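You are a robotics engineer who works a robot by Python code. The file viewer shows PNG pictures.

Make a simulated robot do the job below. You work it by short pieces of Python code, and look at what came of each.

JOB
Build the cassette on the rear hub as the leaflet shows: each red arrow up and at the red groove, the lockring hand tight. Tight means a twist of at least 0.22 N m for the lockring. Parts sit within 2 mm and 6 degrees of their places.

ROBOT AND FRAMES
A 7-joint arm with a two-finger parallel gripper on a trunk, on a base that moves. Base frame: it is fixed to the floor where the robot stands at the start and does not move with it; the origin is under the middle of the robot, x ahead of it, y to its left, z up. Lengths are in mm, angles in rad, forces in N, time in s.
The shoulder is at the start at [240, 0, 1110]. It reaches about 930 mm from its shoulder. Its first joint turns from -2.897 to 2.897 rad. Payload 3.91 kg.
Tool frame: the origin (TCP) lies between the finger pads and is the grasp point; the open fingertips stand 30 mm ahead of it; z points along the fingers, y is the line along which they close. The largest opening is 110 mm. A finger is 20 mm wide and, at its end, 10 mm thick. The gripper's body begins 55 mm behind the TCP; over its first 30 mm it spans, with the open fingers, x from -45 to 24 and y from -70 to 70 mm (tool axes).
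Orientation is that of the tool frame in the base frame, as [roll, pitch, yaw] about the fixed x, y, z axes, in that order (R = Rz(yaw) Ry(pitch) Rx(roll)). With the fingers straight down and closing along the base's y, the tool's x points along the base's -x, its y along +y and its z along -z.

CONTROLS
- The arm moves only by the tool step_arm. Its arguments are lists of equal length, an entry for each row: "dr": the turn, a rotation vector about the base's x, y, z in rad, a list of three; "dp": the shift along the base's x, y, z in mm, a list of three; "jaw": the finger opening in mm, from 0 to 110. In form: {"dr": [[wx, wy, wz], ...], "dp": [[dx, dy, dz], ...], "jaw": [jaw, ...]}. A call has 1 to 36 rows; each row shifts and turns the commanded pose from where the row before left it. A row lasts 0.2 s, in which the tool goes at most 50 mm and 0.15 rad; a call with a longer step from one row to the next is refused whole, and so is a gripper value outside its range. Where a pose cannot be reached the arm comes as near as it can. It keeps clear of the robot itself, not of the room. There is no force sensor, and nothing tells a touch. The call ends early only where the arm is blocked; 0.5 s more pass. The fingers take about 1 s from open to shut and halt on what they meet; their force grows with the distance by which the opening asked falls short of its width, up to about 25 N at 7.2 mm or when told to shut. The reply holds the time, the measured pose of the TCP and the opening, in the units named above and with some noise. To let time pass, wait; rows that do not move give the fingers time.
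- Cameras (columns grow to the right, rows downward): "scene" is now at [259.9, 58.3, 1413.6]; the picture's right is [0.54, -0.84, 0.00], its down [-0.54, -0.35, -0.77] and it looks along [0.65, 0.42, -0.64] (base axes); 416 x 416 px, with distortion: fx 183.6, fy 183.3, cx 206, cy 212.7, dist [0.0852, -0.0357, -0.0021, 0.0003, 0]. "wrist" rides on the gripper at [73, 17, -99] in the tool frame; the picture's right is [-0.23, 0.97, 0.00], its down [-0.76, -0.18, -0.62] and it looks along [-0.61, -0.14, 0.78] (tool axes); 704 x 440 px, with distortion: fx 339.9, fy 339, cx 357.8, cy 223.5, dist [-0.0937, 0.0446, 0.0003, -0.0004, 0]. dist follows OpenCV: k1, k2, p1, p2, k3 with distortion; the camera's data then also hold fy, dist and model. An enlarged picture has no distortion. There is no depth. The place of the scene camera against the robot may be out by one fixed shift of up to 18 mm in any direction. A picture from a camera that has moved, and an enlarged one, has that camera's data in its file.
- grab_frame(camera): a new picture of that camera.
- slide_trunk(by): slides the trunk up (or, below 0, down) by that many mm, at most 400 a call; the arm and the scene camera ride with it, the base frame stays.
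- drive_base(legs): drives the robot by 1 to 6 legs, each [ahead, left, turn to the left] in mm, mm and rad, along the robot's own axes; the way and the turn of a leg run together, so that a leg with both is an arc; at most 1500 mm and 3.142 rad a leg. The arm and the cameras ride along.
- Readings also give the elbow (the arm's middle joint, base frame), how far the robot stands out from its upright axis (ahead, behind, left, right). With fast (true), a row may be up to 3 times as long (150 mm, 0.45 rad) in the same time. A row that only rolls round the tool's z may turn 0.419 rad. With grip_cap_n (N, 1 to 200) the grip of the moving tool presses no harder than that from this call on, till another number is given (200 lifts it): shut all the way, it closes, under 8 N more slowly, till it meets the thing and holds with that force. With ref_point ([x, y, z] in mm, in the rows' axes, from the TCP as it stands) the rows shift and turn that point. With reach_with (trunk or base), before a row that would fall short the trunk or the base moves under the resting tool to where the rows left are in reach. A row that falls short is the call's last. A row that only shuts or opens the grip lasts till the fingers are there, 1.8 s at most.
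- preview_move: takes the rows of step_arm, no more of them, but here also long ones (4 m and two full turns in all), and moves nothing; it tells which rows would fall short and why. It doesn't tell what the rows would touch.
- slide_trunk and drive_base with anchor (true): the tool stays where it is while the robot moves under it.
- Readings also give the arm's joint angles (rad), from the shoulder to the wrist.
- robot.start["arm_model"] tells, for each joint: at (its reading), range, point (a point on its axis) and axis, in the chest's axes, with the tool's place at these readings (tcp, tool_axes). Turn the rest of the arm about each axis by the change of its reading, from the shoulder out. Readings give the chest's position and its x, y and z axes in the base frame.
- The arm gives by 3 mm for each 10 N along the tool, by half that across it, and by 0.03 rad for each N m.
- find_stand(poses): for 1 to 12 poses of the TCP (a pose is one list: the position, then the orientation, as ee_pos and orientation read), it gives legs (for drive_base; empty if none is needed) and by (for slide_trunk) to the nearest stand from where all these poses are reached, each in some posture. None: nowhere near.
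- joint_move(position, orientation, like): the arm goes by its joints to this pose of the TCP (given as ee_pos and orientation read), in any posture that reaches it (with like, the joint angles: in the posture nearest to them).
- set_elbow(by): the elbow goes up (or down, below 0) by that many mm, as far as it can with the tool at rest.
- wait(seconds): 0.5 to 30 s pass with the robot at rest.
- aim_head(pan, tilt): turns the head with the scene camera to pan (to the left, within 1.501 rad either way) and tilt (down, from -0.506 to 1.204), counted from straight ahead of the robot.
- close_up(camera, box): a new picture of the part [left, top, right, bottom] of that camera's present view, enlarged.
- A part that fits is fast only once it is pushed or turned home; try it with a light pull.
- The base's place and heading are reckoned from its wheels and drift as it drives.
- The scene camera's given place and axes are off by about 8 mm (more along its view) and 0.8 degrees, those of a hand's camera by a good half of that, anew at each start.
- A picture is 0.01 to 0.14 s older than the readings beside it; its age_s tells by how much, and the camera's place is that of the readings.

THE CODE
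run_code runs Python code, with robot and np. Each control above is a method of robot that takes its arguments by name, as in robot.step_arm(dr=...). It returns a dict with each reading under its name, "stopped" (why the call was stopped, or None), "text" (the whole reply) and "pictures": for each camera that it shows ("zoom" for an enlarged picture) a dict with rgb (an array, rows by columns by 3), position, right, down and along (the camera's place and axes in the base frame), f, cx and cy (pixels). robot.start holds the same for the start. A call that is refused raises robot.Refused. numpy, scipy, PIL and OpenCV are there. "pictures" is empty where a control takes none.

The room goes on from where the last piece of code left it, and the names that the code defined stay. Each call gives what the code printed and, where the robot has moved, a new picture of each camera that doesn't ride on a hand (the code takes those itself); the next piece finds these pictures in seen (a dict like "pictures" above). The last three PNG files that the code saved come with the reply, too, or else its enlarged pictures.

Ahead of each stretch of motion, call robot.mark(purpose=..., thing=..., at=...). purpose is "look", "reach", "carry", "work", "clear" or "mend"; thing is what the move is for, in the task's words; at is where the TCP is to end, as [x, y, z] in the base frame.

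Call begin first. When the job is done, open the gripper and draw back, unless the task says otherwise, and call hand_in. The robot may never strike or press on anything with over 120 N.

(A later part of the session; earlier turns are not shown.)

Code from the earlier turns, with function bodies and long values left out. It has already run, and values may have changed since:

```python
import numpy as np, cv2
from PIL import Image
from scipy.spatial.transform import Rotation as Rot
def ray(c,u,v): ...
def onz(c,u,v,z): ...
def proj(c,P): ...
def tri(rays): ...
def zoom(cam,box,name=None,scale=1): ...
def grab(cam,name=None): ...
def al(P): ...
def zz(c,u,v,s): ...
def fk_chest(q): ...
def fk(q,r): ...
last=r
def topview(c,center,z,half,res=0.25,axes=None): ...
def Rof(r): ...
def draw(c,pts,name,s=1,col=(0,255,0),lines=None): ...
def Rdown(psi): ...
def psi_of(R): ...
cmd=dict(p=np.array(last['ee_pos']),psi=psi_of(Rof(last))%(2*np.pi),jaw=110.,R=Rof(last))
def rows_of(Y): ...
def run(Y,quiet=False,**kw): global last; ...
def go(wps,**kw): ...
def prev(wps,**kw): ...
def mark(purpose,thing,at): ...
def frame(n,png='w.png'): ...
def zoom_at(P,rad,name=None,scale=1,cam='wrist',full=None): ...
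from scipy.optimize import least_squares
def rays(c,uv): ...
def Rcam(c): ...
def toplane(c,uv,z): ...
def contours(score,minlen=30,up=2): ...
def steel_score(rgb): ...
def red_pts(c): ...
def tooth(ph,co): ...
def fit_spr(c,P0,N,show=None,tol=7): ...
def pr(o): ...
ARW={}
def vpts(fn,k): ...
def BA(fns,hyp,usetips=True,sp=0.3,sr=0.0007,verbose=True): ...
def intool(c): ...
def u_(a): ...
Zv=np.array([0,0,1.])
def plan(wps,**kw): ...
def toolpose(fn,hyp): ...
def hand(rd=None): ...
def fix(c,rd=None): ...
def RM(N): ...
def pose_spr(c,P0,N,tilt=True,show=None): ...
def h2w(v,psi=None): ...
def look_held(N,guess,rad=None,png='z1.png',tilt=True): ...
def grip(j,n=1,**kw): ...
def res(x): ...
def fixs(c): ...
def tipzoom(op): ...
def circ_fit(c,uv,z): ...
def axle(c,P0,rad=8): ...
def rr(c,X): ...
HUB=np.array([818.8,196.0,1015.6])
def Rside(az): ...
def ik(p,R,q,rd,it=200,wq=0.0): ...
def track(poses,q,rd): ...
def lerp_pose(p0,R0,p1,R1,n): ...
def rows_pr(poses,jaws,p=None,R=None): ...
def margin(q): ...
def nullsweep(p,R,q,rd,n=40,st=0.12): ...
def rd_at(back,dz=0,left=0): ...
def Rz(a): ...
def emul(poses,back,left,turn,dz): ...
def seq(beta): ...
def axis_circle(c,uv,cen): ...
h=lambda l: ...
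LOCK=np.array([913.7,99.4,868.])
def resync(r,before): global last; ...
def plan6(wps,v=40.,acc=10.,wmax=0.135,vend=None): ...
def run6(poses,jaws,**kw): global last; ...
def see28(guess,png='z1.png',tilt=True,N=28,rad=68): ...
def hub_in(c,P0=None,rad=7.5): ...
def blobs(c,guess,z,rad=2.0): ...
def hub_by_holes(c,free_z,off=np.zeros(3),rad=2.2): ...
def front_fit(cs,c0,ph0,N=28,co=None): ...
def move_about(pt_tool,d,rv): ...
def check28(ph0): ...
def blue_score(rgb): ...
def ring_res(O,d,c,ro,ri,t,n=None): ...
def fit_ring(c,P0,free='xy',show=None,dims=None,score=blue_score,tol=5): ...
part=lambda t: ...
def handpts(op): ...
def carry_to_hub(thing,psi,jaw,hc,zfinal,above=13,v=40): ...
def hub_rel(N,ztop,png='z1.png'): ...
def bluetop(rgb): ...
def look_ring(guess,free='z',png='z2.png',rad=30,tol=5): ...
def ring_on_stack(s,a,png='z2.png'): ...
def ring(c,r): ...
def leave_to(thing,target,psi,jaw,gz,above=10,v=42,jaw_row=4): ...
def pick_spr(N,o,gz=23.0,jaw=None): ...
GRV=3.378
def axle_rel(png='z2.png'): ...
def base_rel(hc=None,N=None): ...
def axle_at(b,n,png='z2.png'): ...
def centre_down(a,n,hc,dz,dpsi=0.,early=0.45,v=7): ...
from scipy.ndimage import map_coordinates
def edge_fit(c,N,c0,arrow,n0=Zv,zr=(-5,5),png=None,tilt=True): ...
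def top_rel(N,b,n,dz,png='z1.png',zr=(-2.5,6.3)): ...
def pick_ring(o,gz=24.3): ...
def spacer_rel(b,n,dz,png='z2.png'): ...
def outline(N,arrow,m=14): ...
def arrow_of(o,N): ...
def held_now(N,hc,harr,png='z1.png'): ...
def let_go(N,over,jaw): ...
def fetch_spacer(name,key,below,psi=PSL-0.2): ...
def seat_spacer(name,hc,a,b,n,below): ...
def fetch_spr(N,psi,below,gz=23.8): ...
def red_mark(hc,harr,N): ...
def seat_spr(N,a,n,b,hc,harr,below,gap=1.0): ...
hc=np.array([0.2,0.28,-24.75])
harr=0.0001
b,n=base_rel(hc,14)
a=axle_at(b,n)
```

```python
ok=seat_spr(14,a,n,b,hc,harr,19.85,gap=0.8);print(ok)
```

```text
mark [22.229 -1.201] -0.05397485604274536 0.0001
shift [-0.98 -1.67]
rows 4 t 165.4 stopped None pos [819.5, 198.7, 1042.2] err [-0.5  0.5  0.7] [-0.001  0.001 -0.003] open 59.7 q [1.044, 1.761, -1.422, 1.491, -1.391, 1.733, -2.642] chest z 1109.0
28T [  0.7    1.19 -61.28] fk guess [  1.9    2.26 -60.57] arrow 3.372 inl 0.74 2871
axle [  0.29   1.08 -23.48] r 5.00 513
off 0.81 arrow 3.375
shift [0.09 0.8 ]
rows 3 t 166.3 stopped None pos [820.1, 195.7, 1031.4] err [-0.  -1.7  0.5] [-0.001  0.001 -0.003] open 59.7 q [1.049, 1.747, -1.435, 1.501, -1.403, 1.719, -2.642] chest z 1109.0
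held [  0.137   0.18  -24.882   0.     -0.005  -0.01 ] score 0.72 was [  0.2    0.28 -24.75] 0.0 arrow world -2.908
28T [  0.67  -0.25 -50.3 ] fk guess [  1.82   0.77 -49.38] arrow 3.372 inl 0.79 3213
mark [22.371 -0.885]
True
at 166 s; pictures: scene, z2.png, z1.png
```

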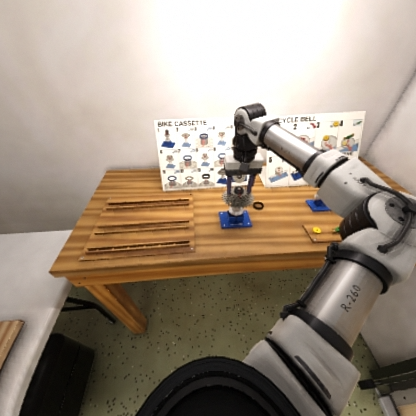

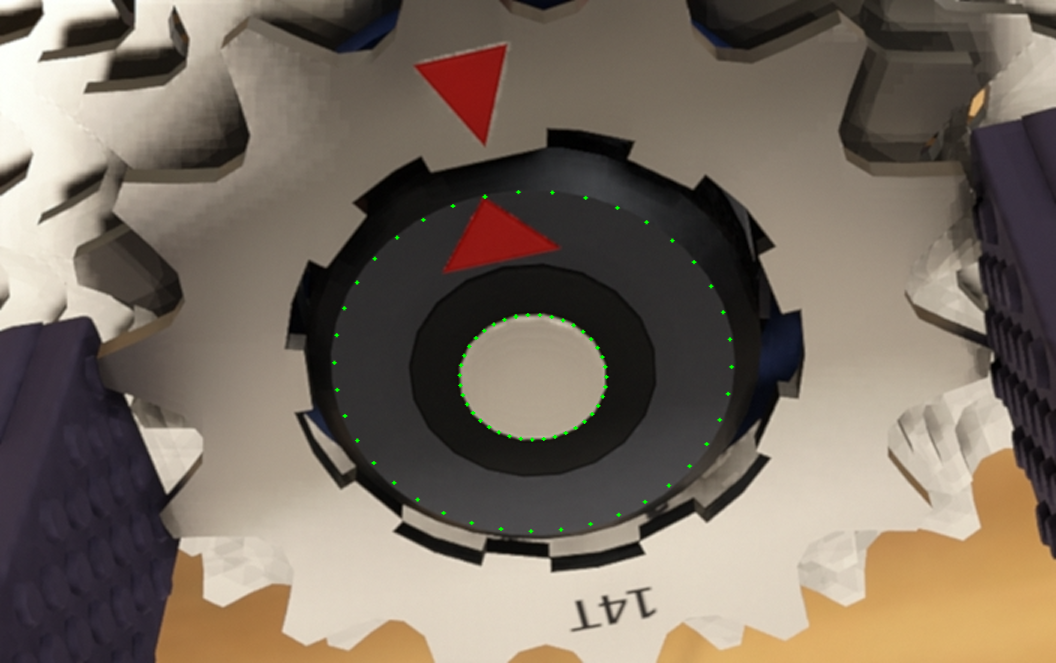

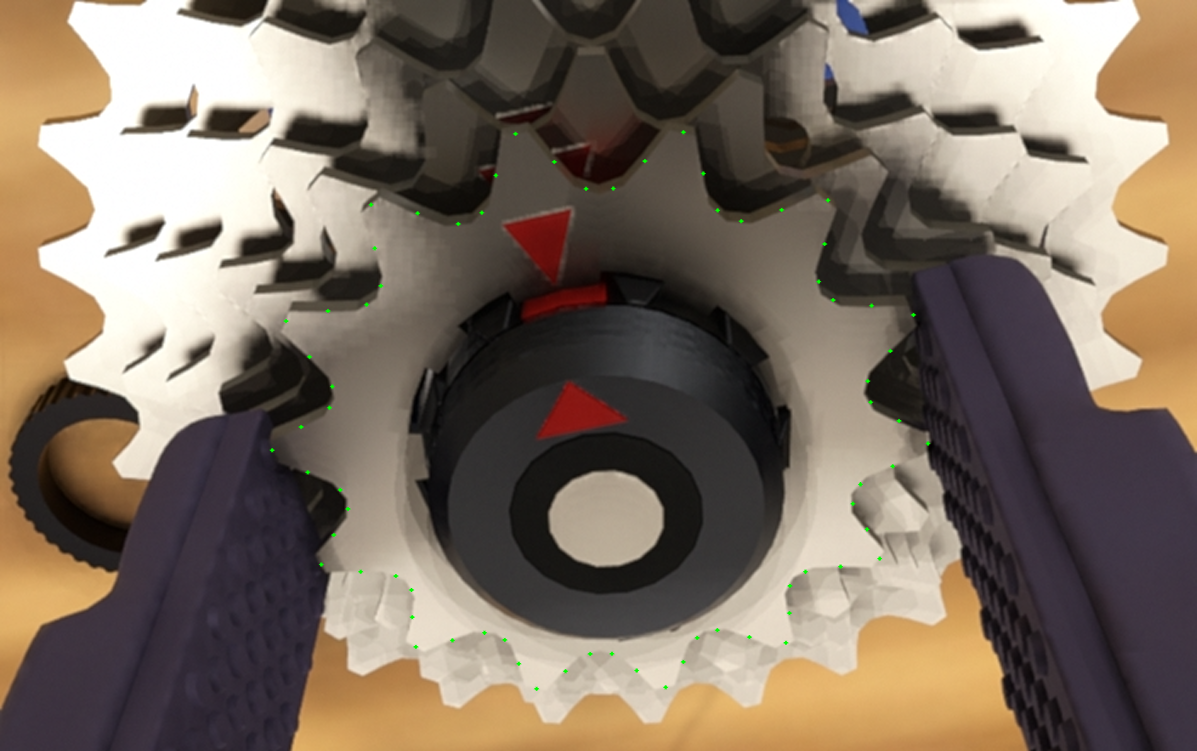

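```python
x=let_go(14,24.85,74)
def clear_cassette(p,R,op):
    o=op/2
    g=[[x,y,z] for x in np.linspace(-48,27,6) for y in np.linspace(-73,73,9) for z in np.arange(-55,-135,-8)]
    g+=[[x,y,z] for x in(55,75,98) for y in(-8,17,42) for z in np.arange(-78,-135,-8)]
    g+=[[x,s*y,z] for s in(-1,1) for x in(-10,10) for y in(o,o+15) for z in np.arange(30,-56,-5)]
    W=p+np.array(g,float)@R.T;rr_=np.linalg.norm((W-HUB)[:,:2],axis=1);d=1e9
    for r_,z0,z1 in[(59,978,981),(51,983,986),(45,988,991),(39,993,996),(35,998,1001),(31,1003,1006),(18,900,1018),(30,900,972)]:
        d=min(d,np.hypot(np.maximum(0,rr_-r_),np.maximum(0,np.maximum(z0-W[:,2],W[:,2]-z1))).min())
    return d
for ps in(-1.1,-0.8,-0.6,-0.4,0,0.8,3.6): print(ps,round(clear_cassette(LOCK+Zv*22,Rdown(ps),60)))
bias=np.array([1.0,0.8,0.3]);psL=-0.7
p0=cmd['p'].copy();ps0=cmd['psi'];T=LOCK+Zv*42+bias;e=(T-p0)*[1,1,0];e/=np.linalg.norm(e)
wps=[(p0+Zv*20,ps0-0.05,74),(p0+Zv*36+e*25,ps0-0.7,74),(np.r_[T[:2]+e[:2]*8,1062],0.35,74),(np.r_[T[:2]+e[:2]*5,985],psL+0.08,74),(T,psL,74)]
Y=plan(wps,v=42,acc=14,wmax=0.148,vend=10);Y[:,4]=74;Y[8:,4]=60
print(len(Y),robot.preview_move(**rows_of(Y[:36]))['text'])
print([round(clear_cassette(y[:3]-bias,Rdown(y[3]),y[4])) for y in Y])
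```

```text
rows 1 t 167.1 stopped None pos [820.0, 195.7, 1031.4] err [-0.1 -1.7  0.5] [ 0.     0.001 -0.003] open 73.6 q [1.049, 1.747, -1.435, 1.501, -1.403, 1.719, -2.642] chest z 1109.0
28T [  0.63  -0.28 -50.33] fk guess [  1.73   0.85 -49.38] arrow 3.372 inl 0.78 3279
14T: over 28T 24.79, aside [-0.56  0.56] arrow 3.374 tilt [ 0.004 -0.001] score 0.72 in hand [  0.09   0.26 -25.53]
-1.1 22
-0.8 28
-0.6 26
-0.4 18
0 0
0.8 4
3.6 0
32 every row is in reach
[11, 20, 21, 21, 22, 24, 28, 34, 33, 35, 37, 39, 40, 42, 45, 49, 54, 58, 61, 63, 64, 64, 64, 63, 62, 62, 63, 68, 55, 33, 29, 28]
at 167 s; pictures: scene, z3.png
```

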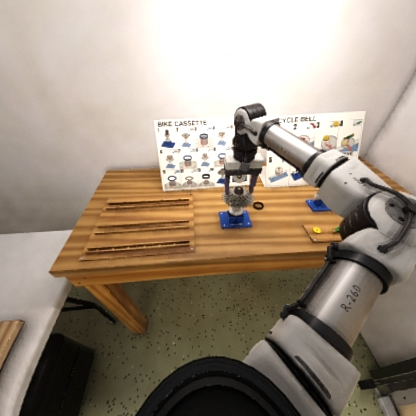

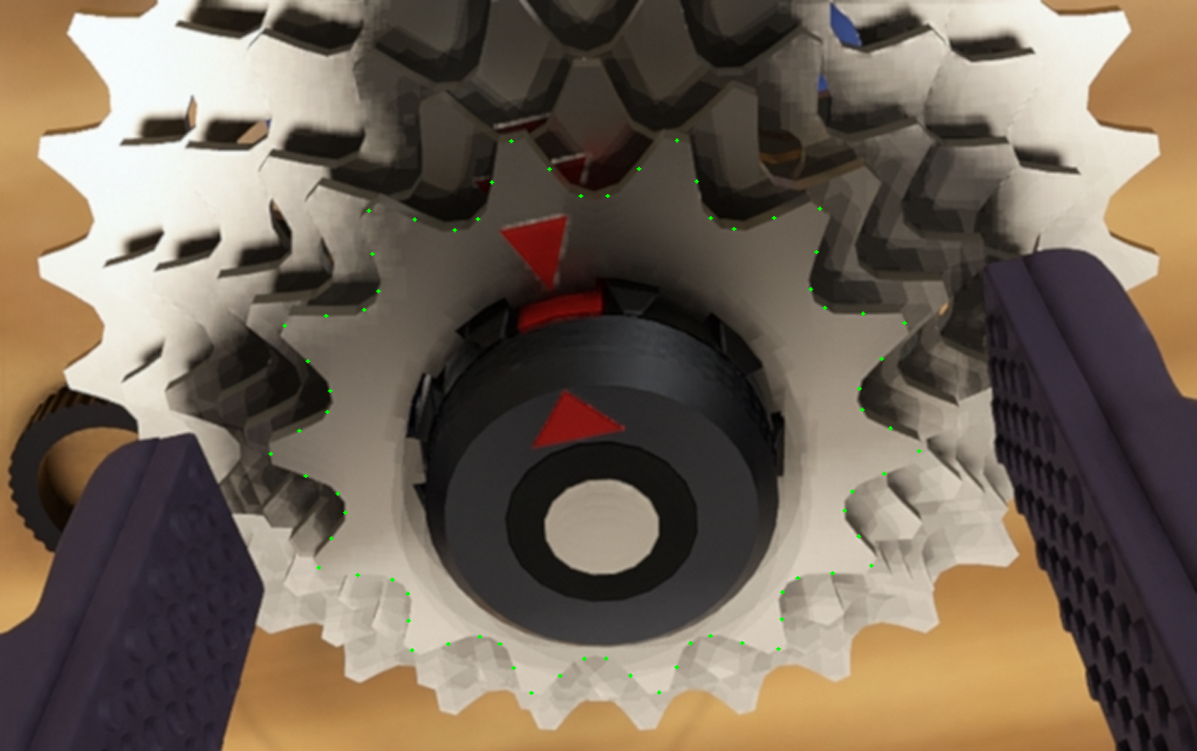

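```python
mark('reach','lockring',LOCK+Zv*21.5)
r=run(Y)
full=intool(grab('wrist'));z=zoom_at([0,0,-44],32,'z1.png',1.5,full=full)
```

```text
rows 32 t 173.9 stopped None pos [913.3, 99.7, 912.9] err [-1.4 -0.5  0.6] [-0.002  0.002 -0.006] open 59.7 q [0.922, 1.7, -1.784, 1.012, -1.349, 1.466, 1.028] chest z 1109.0
at 174 s; pictures: scene, z1.png
```

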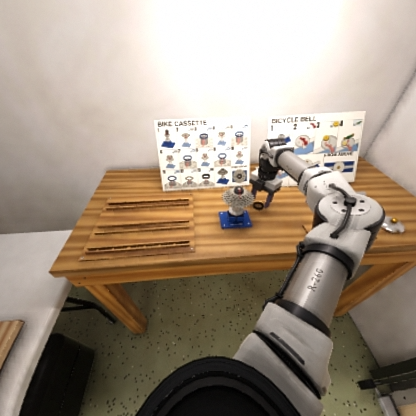

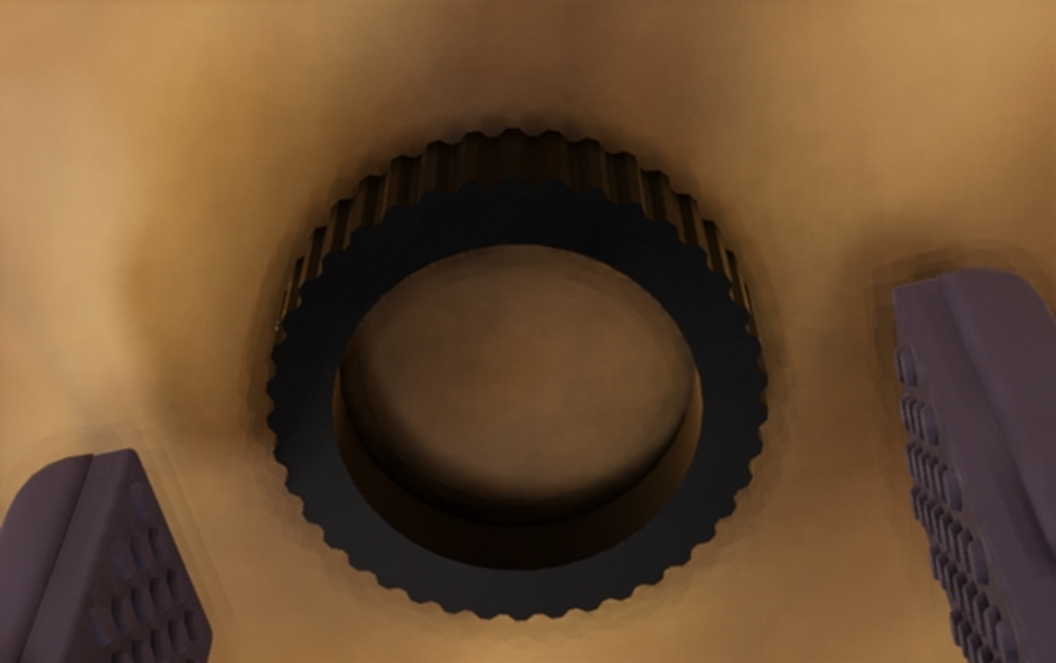

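```python
def lock_score(rgb):
    im=cv2.GaussianBlur(rgb.astype(np.float32),(0,0),0.9);R,G,B=im[...,0],im[...,1],im[...,2]
    s=(B+2)/(R+2)-0.68
    return np.minimum(s,(75-R)/60)
c=intool(z);uv=contours(lock_score(c['rgb']),15)
zg=LOCK[2]-hand()[0][2];print(zg)
X=toplane(c,uv,zg)[:,:2];cen=np.array([-1.5,1.])
for it in range(4):
    r=np.linalg.norm(X-cen,axis=1);ko=np.abs(r-21.4)<2.2;ki=np.abs(r-16.1)<2.2
    s=least_squares(lambda x:np.r_[np.linalg.norm(X[ko]-x[:2],axis=1)-x[2],np.linalg.norm(X[ki]-x[:2],axis=1)-x[3]],[*cen,21.4,16.1],loss='cauchy',f_scale=0.3);cen=s.x[:2]
print(s.x,ko.sum(),ki.sum());LO,LI=s.x[2:]
th=np.arctan2(*(X[ko]-cen).T[::-1]);rr_=np.linalg.norm(X[ko]-cen,axis=1)-LO;k=np.abs(rr_)<0.6
sp=[(abs(np.mean(rr_[k]*np.exp(1j*N*th[k]))),N) for N in range(30,70)];print(sorted(sp)[-3:]);NK=max(sp)[1]
q=np.r_[cen,zg]
draw(dict(c,rgb=(255*(c['rgb']/255.)**0.5).astype(np.uint8)),np.vstack([ring(q,LO),ring(q,LI),ring(q-Zv*10,LO),ring(q-Zv*10,LI)]),'z1.png',2)
```

```text
-41.20655296257007
[-2.009  1.514 21.404 16.28 ] 1930 1328
[(np.float64(0.011857213275601654), 42), (np.float64(0.02484248097114669), 39), (np.float64(0.16500351858451537), 40)]
at 174 s; pictures: z1.png
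```

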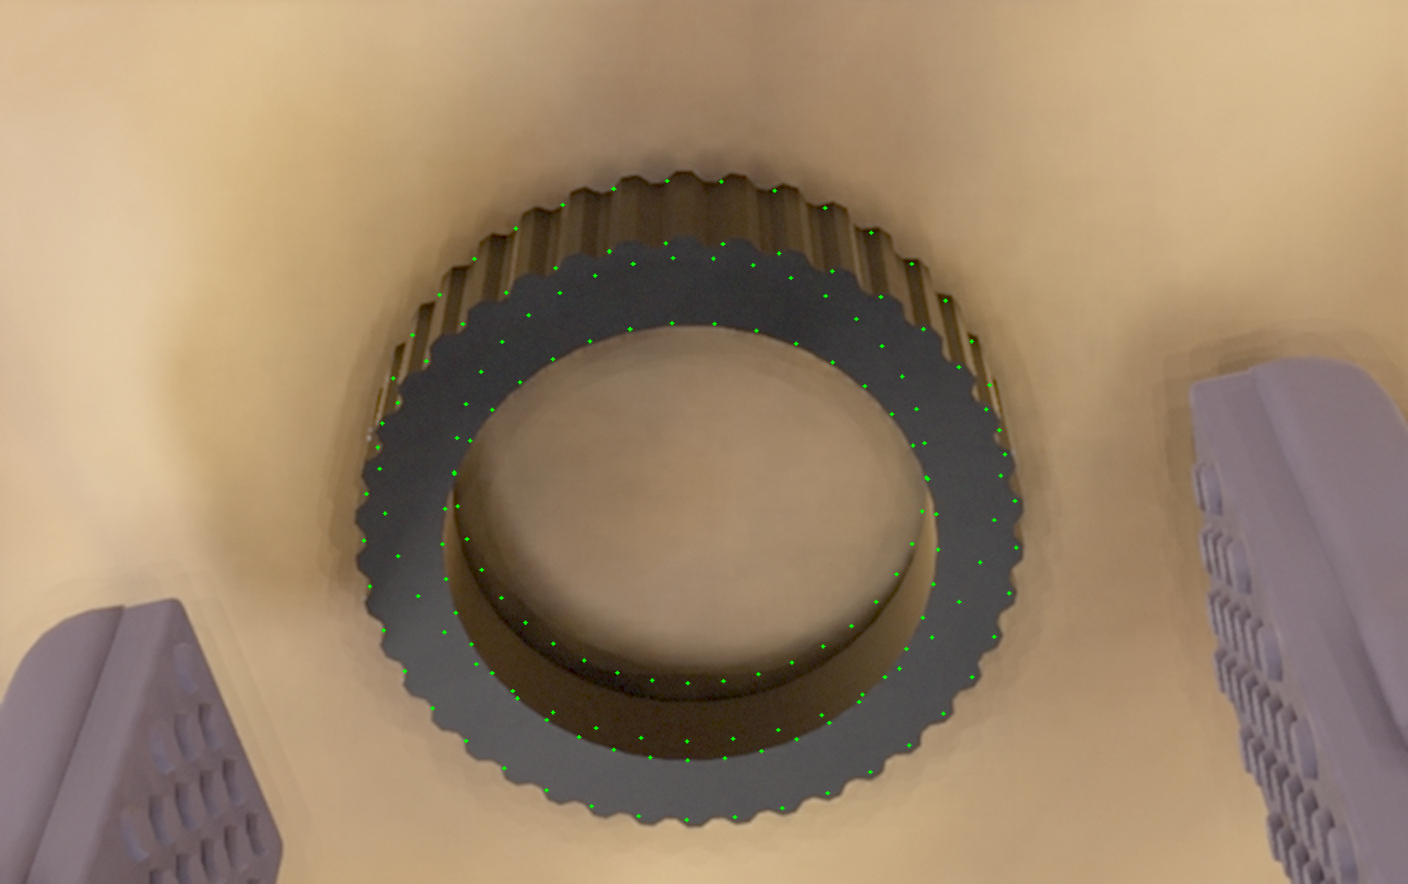

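```python
LO,LI=21.42,16.28
def look_lock(guess,png='z1.png',free_z=True):
    c=intool(zoom_at(guess,30,full=intool(grab('wrist'))))
    uv=contours(lock_score(c['rgb']),15);x=np.array(guess,float)
    def parts(x):
        X=toplane(c,uv,x[2])[:,:2]-x[:2];return np.linalg.norm(X,axis=1),np.arctan2(X[:,1],X[:,0])
    for tol in(2.2,1.2,0.8):
        r,th=parts(x);side=np.abs(np.sin(th))>0.86
        ko=(np.abs(r-LO)<tol)&~side;ki=np.abs(r-LI)<tol
        def res(y):
            r,_=parts(np.r_[y[:2],y[2] if free_z else guess[2]]);return np.r_[r[ko]-LO,r[ki]-LI]
        s=least_squares(res,x,loss='cauchy',f_scale=0.25);x=np.r_[s.x[:2],s.x[2] if free_z else guess[2]]
    r,th=parts(x);k=(np.abs(r-LO)<0.6)&~side;m=np.mean((r[k]-r[k].mean())*np.exp(1j*NK*th[k]))
    print('lockring',x.round(2),'knurl phase %.4f amp %.2f'%(np.angle(m)/NK,abs(m)),ko.sum(),ki.sum())
    if png: draw(dict(c,rgb=(255*(c['rgb']/255.)**0.55).astype(np.uint8)),np.vstack([ring(x,LO),ring(x,LI)]),png,1.5)
    return x,np.angle(m)/NK
x,ph=look_lock([-2,1.5,-41.2],None)
mark('reach','lockring',LOCK+Zv*22)
r=go([(cmd['p']+h2w([x[0],x[1],x[2]+22.3]),cmd['psi'],60)],v=7,acc=4)
x,ph=look_lock([0,0,-22.3],None)
r=grip(25)
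x,ph=look_lock([0,0,-22.3])
```

```text
lockring [ -2.03   1.51 -41.24] knurl phase -0.0562 amp 0.17 1395 1425
rows 4 t 175.1 stopped None pos [912.9, 100.5, 893.2] err [-1.2 -2.2 -0.2] [-0.002  0.002 -0.006] open 59.7 q [0.92, 1.676, -1.796, 1.018, -1.361, 1.44, 1.035] chest z 1109.0
lockring [ -0.21   0.01 -22.8 ] knurl phase -0.0572 amp 0.17 1433 1455
rows 1 t 175.8 stopped None pos [912.9, 100.5, 893.2] err [-1.2 -2.2 -0.2] [-0.001  0.    -0.006] open 42.0 q [0.92, 1.676, -1.796, 1.018, -1.361, 1.44, 1.035] chest z 1109.0
lockring [ -0.14   0.21 -22.66] knurl phase -0.0580 amp 0.17 1434 1453
at 176 s; pictures: scene, z1.png
```

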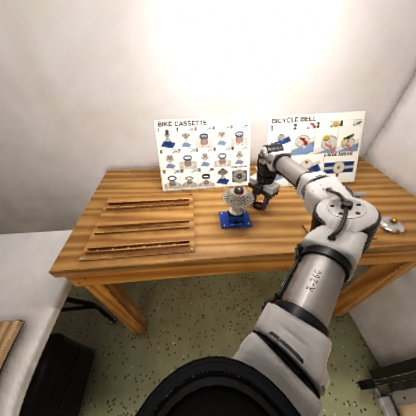

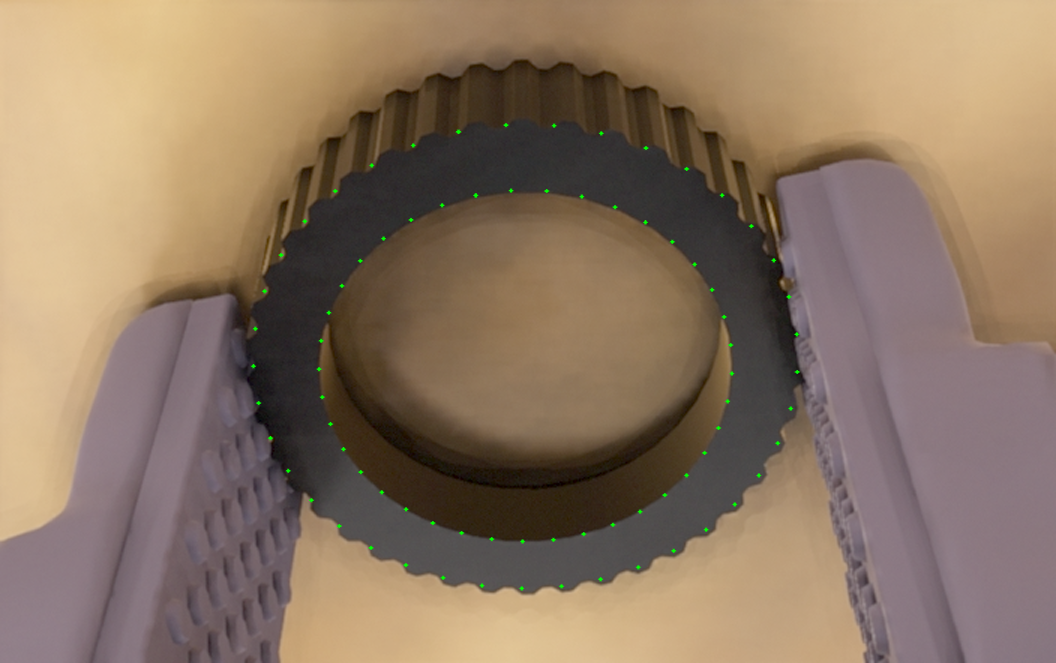

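```python
lc=x.copy();ph0=ph
psA=3.52
bias=np.array([0.9,0.9,0.3])
T=HUB-h2w([lc[0],lc[1],0],psA)+Zv*(32.6+7)+bias;p0=cmd['p'].copy();ps0=cmd['psi']
wps=[(p0+Zv*75-e*-4,ps0+0.06,25),(np.r_[p0[:2]+e[:2]*4,1060],0.4,25),(np.r_[T[:2]+e[:2]*22,1066],psA-0.55,25),(T,psA,25)]
Y=plan(wps,v=42,acc=14,wmax=0.148,vend=14);Y[:,4]=25
print(len(Y),robot.preview_move(**rows_of(Y[:36]))['text'])
cl=[round(clear_cassette(y[:3]-bias,Rdown(y[3]),42)) for y in Y];print(cl)
if len(Y)<=36 and min(cl)>=8:
    mark('carry','lockring',np.r_[HUB[:2],1042])
    r=run(Y)
    x,ph=look_lock(lc,free_z=False)
    b,n=base_rel(lc);a=axle_at(b,n)
```

```text
32 every row is in reach
[27, 30, 58, 62, 58, 58, 59, 61, 63, 64, 64, 63, 62, 59, 56, 53, 50, 47, 45, 43, 40, 37, 34, 27, 20, 18, 18, 17, 15, 12, 11, 10]
rows 32 t 182.7 stopped None pos [818.0, 196.3, 1056.9] err [-1.5 -0.7 -0.6] [ 0.003  0.003 -0.006] open 42.0 q [1.042, 1.772, -1.393, 1.475, -1.382, 1.763, -2.789] chest z 1109.1
lockring [  0.14   0.24 -22.66] knurl phase -0.0570 amp 0.14 1569 229
28T [ -0.61   0.11 -77.22] fk guess [  0.85   1.03 -77.04] arrow 3.372 inl 0.77 2839
axle [ -1.01  -0.11 -39.42] r 4.95 499
at 183 s; pictures: scene, z1.png, z2.png
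```

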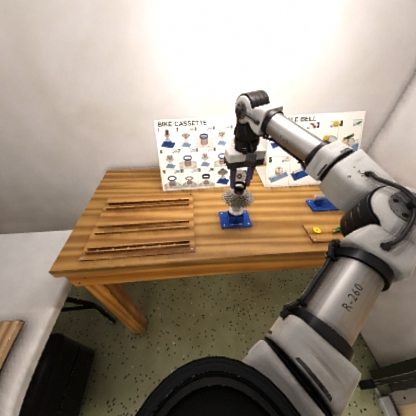

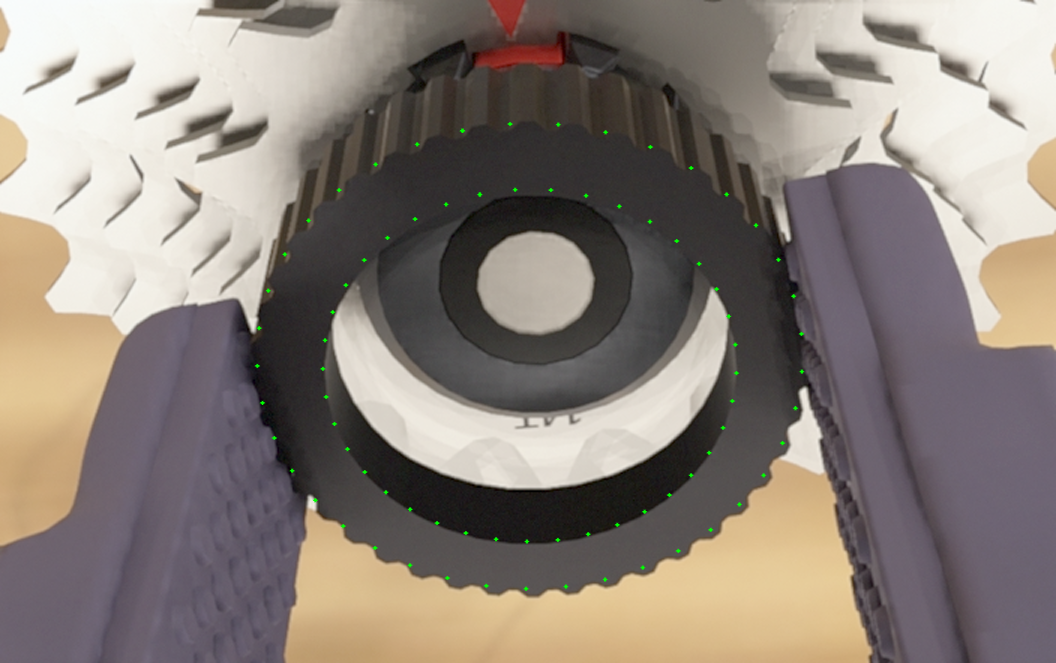

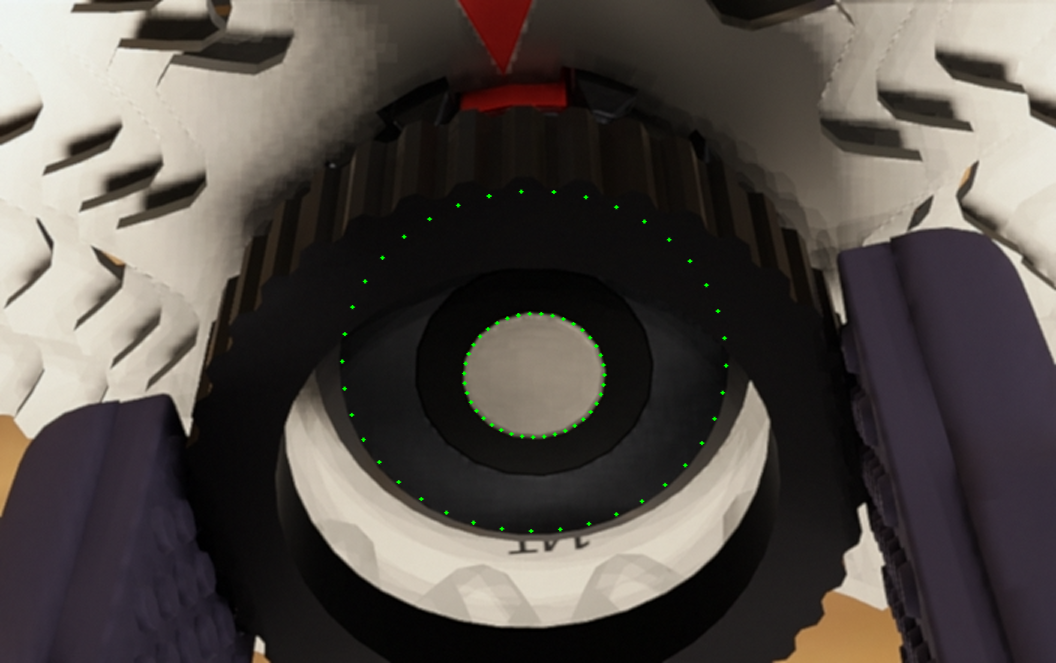

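```python
def gap_now(png='z1.png'):
    b,n=base_rel(lc);x,ph=look_lock(lc,png=png,free_z=False);a=axle_at(b,n,None)
    gap=(lc[2]-10)-(b[2]+24.8);p,R=hand();er=Rot.from_matrix(R@cmd['R'].T).as_rotvec()
    print('>> gap %.2f  off'%gap,(a-lc)[:2].round(2),'cmd z %.2f'%cmd['p'][2],'cmd-true z %.2f'%(cmd['p'][2]-(980.5-b[2])),'knurl %.4f'%ph,'yaw err %.4f'%er[2],'q7',last['joint angles'][6])
    return gap,a,b,n,ph
r=centre_down(a,n,lc,12.0,early=0.5,v=5)
gap,a,b,n,ph=gap_now()
```

```text
shift [-0.83 -0.38]
rows 4 t 183.8 stopped None pos [820.0, 196.9, 1045.1] err [-0.1 -0.8 -0.4] [ 0.003  0.003 -0.006] open 42.0 q [1.044, 1.756, -1.407, 1.485, -1.395, 1.747, -2.784] chest z 1109.0
28T [  0.38   0.66 -65.08] fk guess [  1.82   0.75 -64.57] arrow 3.373 inl 0.76 2919
lockring [  0.01   0.15 -22.66] knurl phase -0.0612 amp 0.12 1258 47
axle [ -0.02   0.47 -27.28] r 4.99 509
>> gap 7.62  off [0.13 0.26] cmd z 1045.50 cmd-true z -0.08 knurl -0.0612 yaw err -0.0058 q7 -2.784
at 184 s; pictures: scene, z1.png
```

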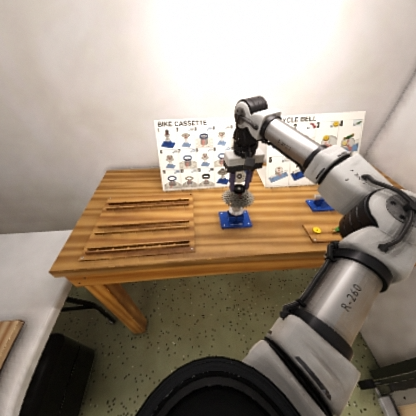

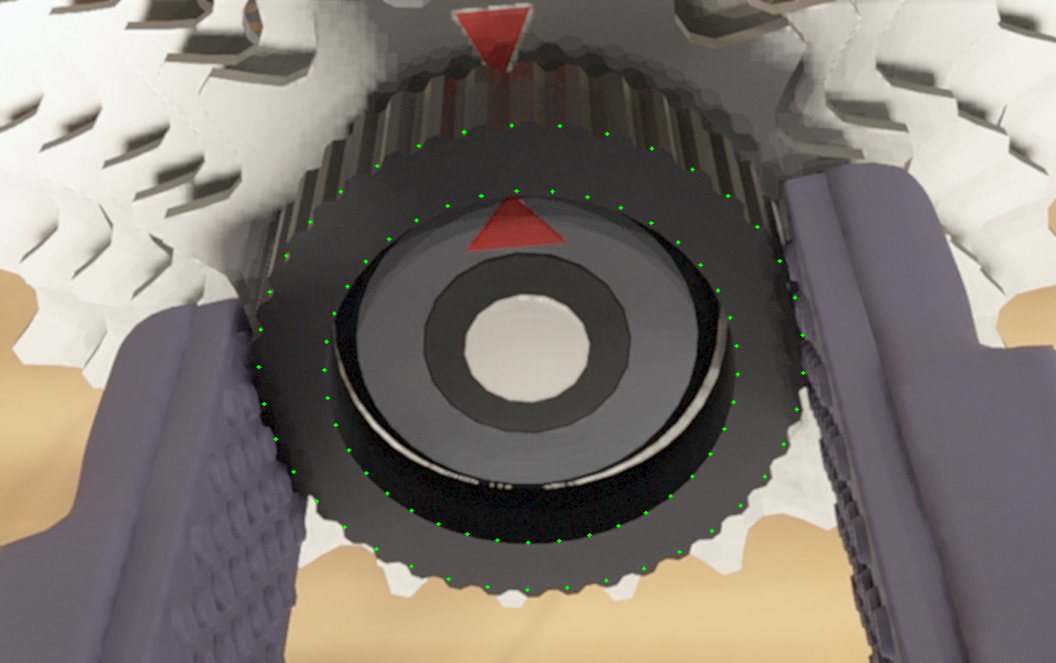

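```python
mark('work','lockring',np.r_[HUB[:2],1038])
r=centre_down(a,n,lc,4.5,early=0.5,v=2.5)
gap,a,b,n,ph=gap_now()
```

```text
shift [0.14 0.24]
rows 3 t 184.5 stopped None pos [820.2, 196.6, 1042.5] err [ 0.1 -0.8  1.5] [ 0.003  0.001 -0.006] open 42.5 q [1.045, 1.752, -1.408, 1.489, -1.396, 1.744, -2.784] chest z 1109.2
28T [  0.19   0.48 -62.99] fk guess [  1.5    1.68 -62.75] arrow 3.373 inl 0.76 3024
lockring [  0.2   -0.07 -22.66] knurl phase -0.0707 amp 0.09 1287 0
axle [ -0.23   0.24 -25.19] r 4.99 510
>> gap 5.53  off [-0.09  0.03] cmd z 1041.00 cmd-true z -2.49 knurl -0.0707 yaw err -0.0058 q7 -2.784
at 185 s; pictures: scene, z1.png
```

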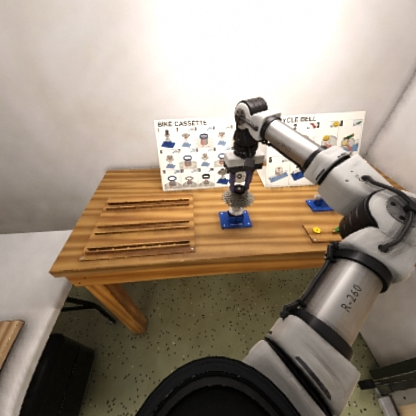

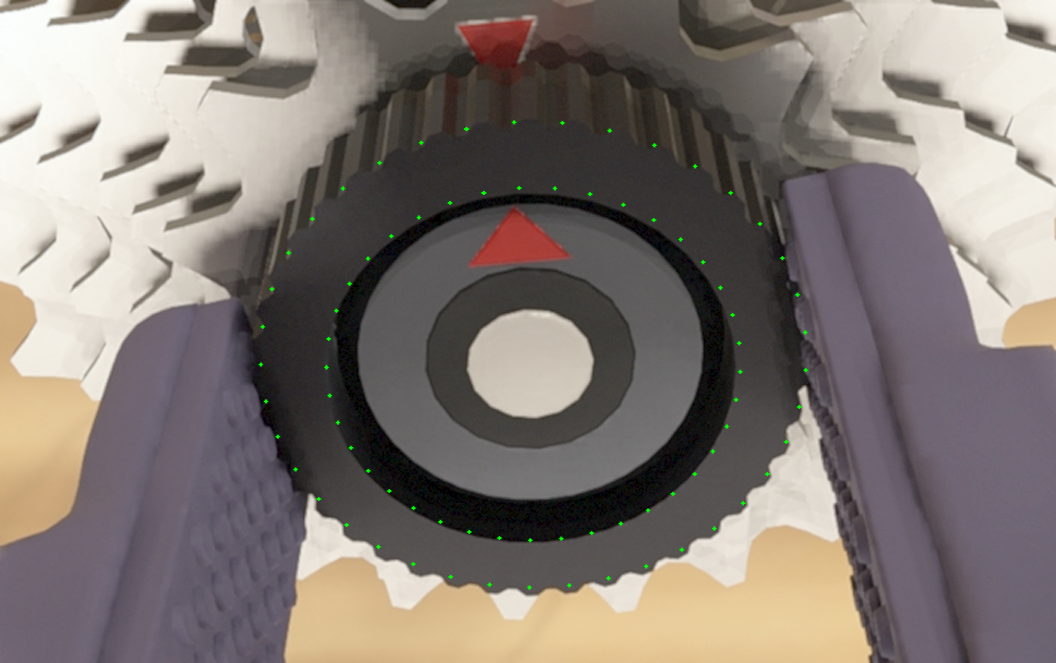

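```python
def knurl(c=None,png=None):
    "centre and knurl phase of the lockring in the hand, from its far edge against the bright sprocket"
    c=c or intool(zoom_at(lc,30,full=intool(grab('wrist'))))
    g=cv2.GaussianBlur(c['rgb'].astype(np.float32).mean(2),(0,0),0.8)
    th=np.linspace(np.pi-0.95,np.pi+0.95,400);rs=np.linspace(19.3,23.8,91)
    Pw=np.stack([lc[0]+np.outer(np.cos(th),rs),lc[1]+np.outer(np.sin(th),rs),np.full((400,91),lc[2])],-1)
    I=map_coordinates(g,proj(c,Pw.reshape(-1,3)).T[::-1],order=1).reshape(400,91)
    lo=I[:,:8].mean(1,keepdims=True);hi=I[:,-8:].mean(1,keepdims=True)
    r=rs[0]+(rs[1]-rs[0])*(1-np.clip((I-lo)/np.maximum(hi-lo,1),0,1)).sum(1)
    M=np.c_[np.ones(400),np.cos(th),np.sin(th),np.cos(NK*th),np.sin(NK*th)]
    co=np.linalg.lstsq(M,r,rcond=None)[0]
    if png: Image.fromarray((255*(c['rgb']/255.)**0.6).astype(np.uint8)).resize((1056,660),Image.BICUBIC).save(png)
    return np.arctan2(co[4],co[3])/NK,np.hypot(co[3],co[4]),co[0]-co[1]
def gap_now(png='z1.png'):
    b,n=base_rel(lc);a=axle_at(b,n,None);ph,amp,rfar=knurl(png=png)
    gap=(lc[2]-10)-(b[2]+24.8);p,R=hand();er=Rot.from_matrix(R@cmd['R'].T).as_rotvec()
    print('>> gap %.2f  off'%gap,(a-lc)[:2].round(2),'press %.2f mm'%((980.5-b[2])-cmd['p'][2]),'knurl %.4f (amp %.2f, far edge %.2f)'%(ph,amp,rfar),'yaw err %.4f'%er[2],'q7',last['joint angles'][6],'open',last['opening'])
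    return gap,a,b,n,ph
def roll(d,dz=0.,step=0.3,jaw=None):
    "turn by d about the vertical; the shift dz goes into the gentle first and last rows"
    jaw=cmd['jaw'] if jaw is None else jaw
    sg=np.sign(d);D=abs(d)
    if D<=0.3: k=max(1,int(np.ceil(D/0.14)));st=[D/k]*k;zz_=[dz/k]*k
    else:
        k=int(np.ceil((D-0.28)/step));st=[0.14]+[(D-0.28)/k]*k+[0.14];zz_=[dz/2]+[0]*k+[dz/2]
    ps=cmd['psi']+sg*np.cumsum(st);zs_=cmd['p'][2]+np.cumsum(zz_)
    return run(np.array([[cmd['p'][0],cmd['p'][1],z_,p_,jaw] for z_,p_ in zip(zs_,ps)]))
print(knurl())
mark('work','lockring',hand()[0])
r=roll(-1.5,step=0.25);turned=1.5
gap,a,b,n,ph=gap_now()
```

```text
(np.float64(-0.06415480310412094), np.float64(0.3633468875418631), np.float64(21.626482210265603))
rows 7 t 186.3 stopped None pos [817.6, 196.3, 1042.7] err [-2.5 -1.1  1.7] [-0.002 -0.006 -0.001] open 42.5 q [1.058, 1.826, -1.485, 1.497, -1.326, 1.67, -1.302] chest z 1109.1
28T [ -0.08   0.85 -62.88] fk guess [ -0.4    1.11 -62.7 ] arrow 3.369 inl 0.74 3279
axle [ -0.29   0.25 -25.08] r 4.88 503
>> gap 5.41  off [-0.15  0.03] press 2.38 mm knurl -0.0656 (amp 0.38, far edge 21.54) yaw err -0.0010 q7 -1.302 open 42.5
at 186 s; pictures: scene, z1.png
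```

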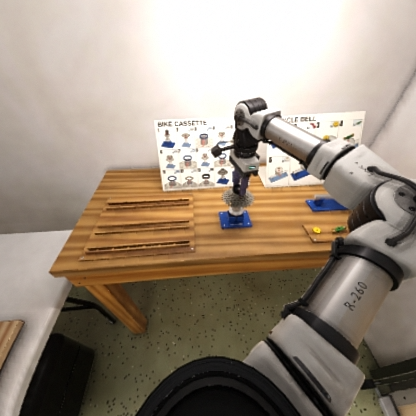

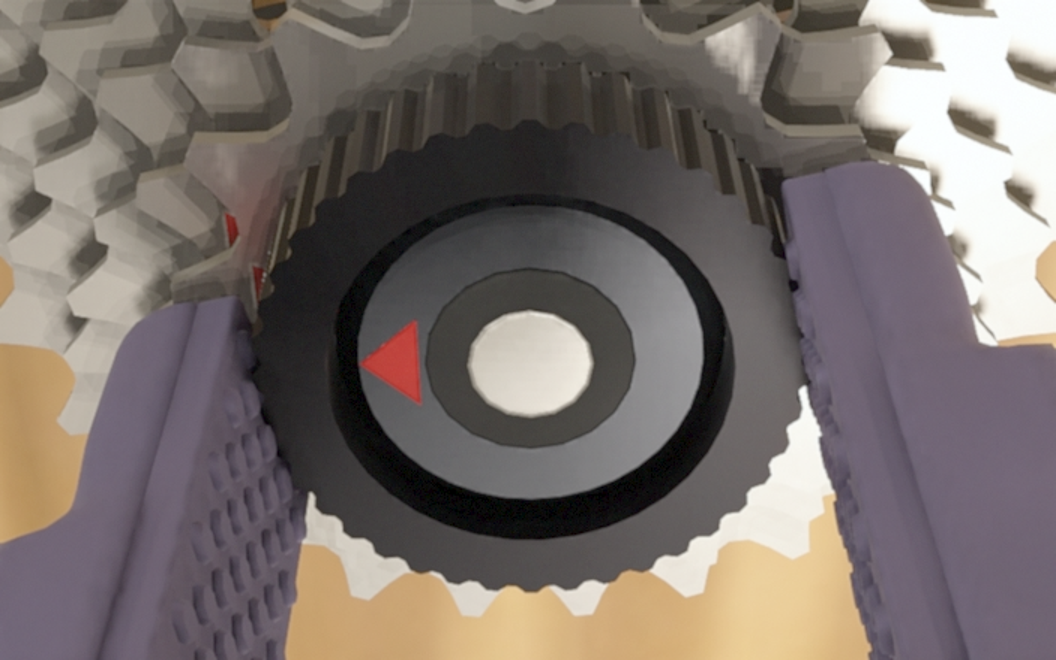

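```python
print([l for l in last['text'].split('\n') if 'allow' in l])
print(robot.preview_move(dr=[[0,0,-1.0]]*4,dp=[[0,0,0]]*4,jaw=[25]*4)['text'])
r=roll(-4.0,step=0.33);turned+=4.0
gap,a,b,n,ph=gap_now()
```

```text
["joints allow a turn about the tool's z of: [4.363, -1.745]"]
every row is in reach
rows 14 t 189.4 stopped None pos [819.5, 197.6, 1042.8] err [-0.6  0.2  1.8] [ 0.006 -0.001 -0.01 ] open 42.5 q [1.059, 1.941, -1.618, 1.496, -1.194, 1.552, 2.67] chest z 1111.8
28T [  0.16   0.16 -62.08] fk guess [  1.76   0.05 -61.91] arrow 3.371 inl 0.79 3019
axle [ -0.34   0.27 -24.28] r 4.98 509
>> gap 4.61  off [-0.2   0.06] press 1.58 mm knurl -0.0730 (amp 0.39, far edge 21.61) yaw err -0.0100 q7 2.67 open 42.5
at 189 s; pictures: scene, z1.png
```

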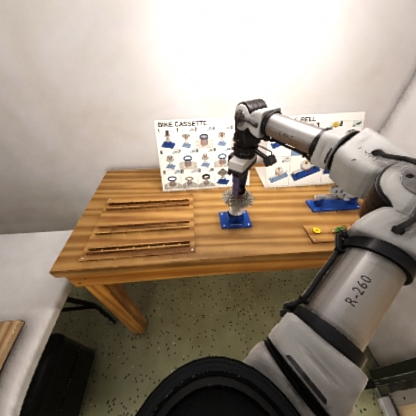

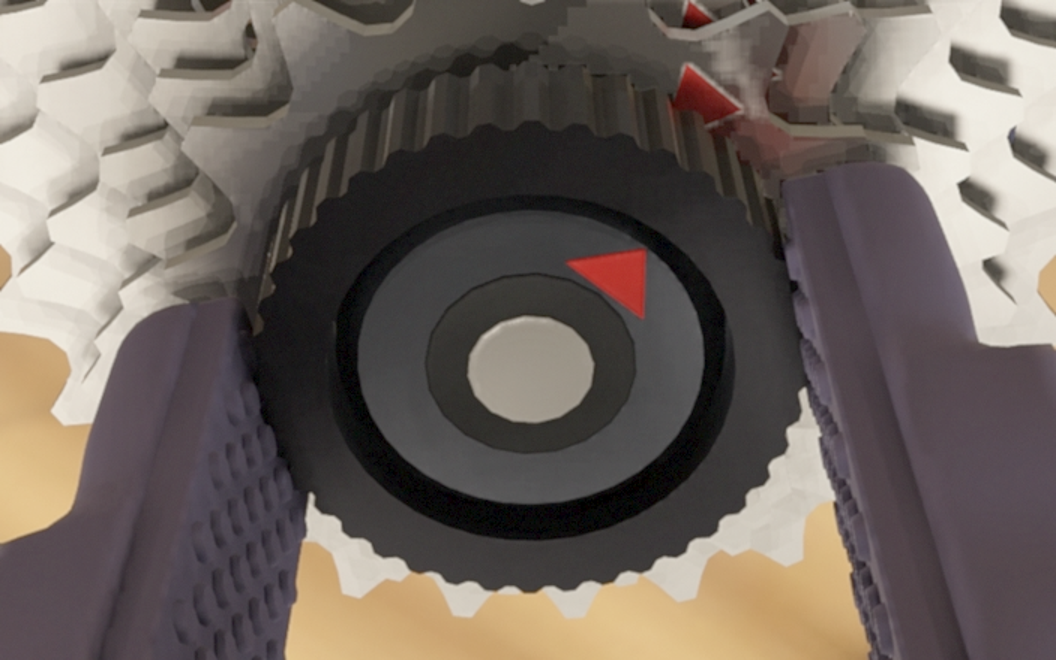

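```python
def lock_state(png='z1.png'):
    "height of the lockring over the 14T and its knurl phase in the hand"
    global lc
    b,n=base_rel(lc);a=axle_at(b,n,None)
    c=intool(zoom_at(lc,30,full=intool(grab('wrist'))))
    for it in range(3):
        lc=np.r_[(a+n*(lc[2]-a[2]))[:2],lc[2]]
        ph,amp,rf=knurl(c,png if it==2 else None)
        lc[2]+=(rf-RF0)/0.795 if RF0 else 0
    gap=(lc[2]-10)-(b[2]+24.8);p,R=hand();er=Rot.from_matrix(R@cmd['R'].T).as_rotvec()
    print('>> gap %.2f ring in hand'%gap,lc.round(2),'press %.2f'%((980.5-b[2])-cmd['p'][2]),'tips over 14T %.1f'%(-30-b[2]-24.8),'knurl %.4f (amp %.2f, rf %.2f)'%(ph,amp,rf),'yaw err %.4f'%er[2],'q7',last['joint angles'][6],'open',last['opening'])
    return dict(gap=gap,ph=ph,rf=rf,yaw=er[2],b=b,a=a,n=n,psi=psi_of(R))
RF0=None;st=lock_state(None);RF0=st['rf']
def regrip(psi_to=3.60,dz=0.):
    mark('work','lockring',hand()[0])
    grip(54)
    roll(psi_to-cmd['psi'],dz=dz,step=0.41)
    grip(25)
regrip()
lc[2]+=1.5
s0=lock_state(None)
r=roll(-5.7,dz=-0.8,step=0.36);turned+=5.7
s1=lock_state()
```

```text
28T [  0.18   0.15 -62.04] fk guess [  1.76   0.05 -61.91] arrow 3.371 inl 0.79 3048
axle [ -0.32   0.27 -24.24] r 4.98 509
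>> gap 4.58 ring in hand [ -0.33   0.26 -22.66] press 1.54 tips over 14T 7.2 knurl -0.0706 (amp 0.39, rf 21.42) yaw err -0.0100 q7 2.67 open 42.5
rows 1 t 190.1 stopped None pos [819.8, 196.0, 1041.3] err [-0.3 -1.4  0.3] [ 0.003 -0.001 -0.002] open 54.4 q [1.061, 1.939, -1.618, 1.496, -1.196, 1.552, 2.663] chest z 1111.8
rows 15 t 193.5 stopped None pos [821.1, 197.1, 1040.7] err [ 1.  -0.3 -0.3] [ 0.003  0.005 -0.005] open 54.4 q [1.038, 1.71, -1.37, 1.489, -1.438, 1.78, -2.861] chest z 1109.1
rows 1 t 194.3 stopped None pos [818.9, 196.3, 1041.5] err [-1.2 -1.1  0.5] [ 0.003  0.005 -0.005] open 43.0 q [1.04, 1.712, -1.37, 1.491, -1.436, 1.782, -2.857] chest z 1109.1
28T [ -0.38   0.45 -61.16] fk guess [  1.18  -0.4  -60.64] arrow 3.374 inl 0.70 3237
axle [ -0.78   0.18 -23.36] r 4.99 514
>> gap 4.76 ring in hand [ -0.77   0.17 -21.6 ] press 0.66 tips over 14T 6.4 knurl 0.0005 (amp 0.41, rf 21.42) yaw err -0.0048 q7 -2.857 open 43.0
rows 18 t 198.3 stopped None pos [818.5, 196.2, 1040.6] err [-1.6 -1.2  0.4] [ 0.     0.001 -0.001] open 42.8 q [1.058, 1.95, -1.625, 1.496, -1.187, 1.548, 2.782] chest z 1109.4
28T [ -0.42   0.13 -60.34] fk guess [  1.63  -0.97 -60.42] arrow 3.375 inl 0.74 3188
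axle [ -0.8    0.24 -22.54] r 4.99 512
>> gap 3.70 ring in hand [ -0.8    0.24 -21.84] press 0.64 tips over 14T 5.5 knurl 0.0032 (amp 0.39, rf 21.42) yaw err -0.0010 q7 2.782 open 42.8
at 198 s; pictures: scene, z1.png
```

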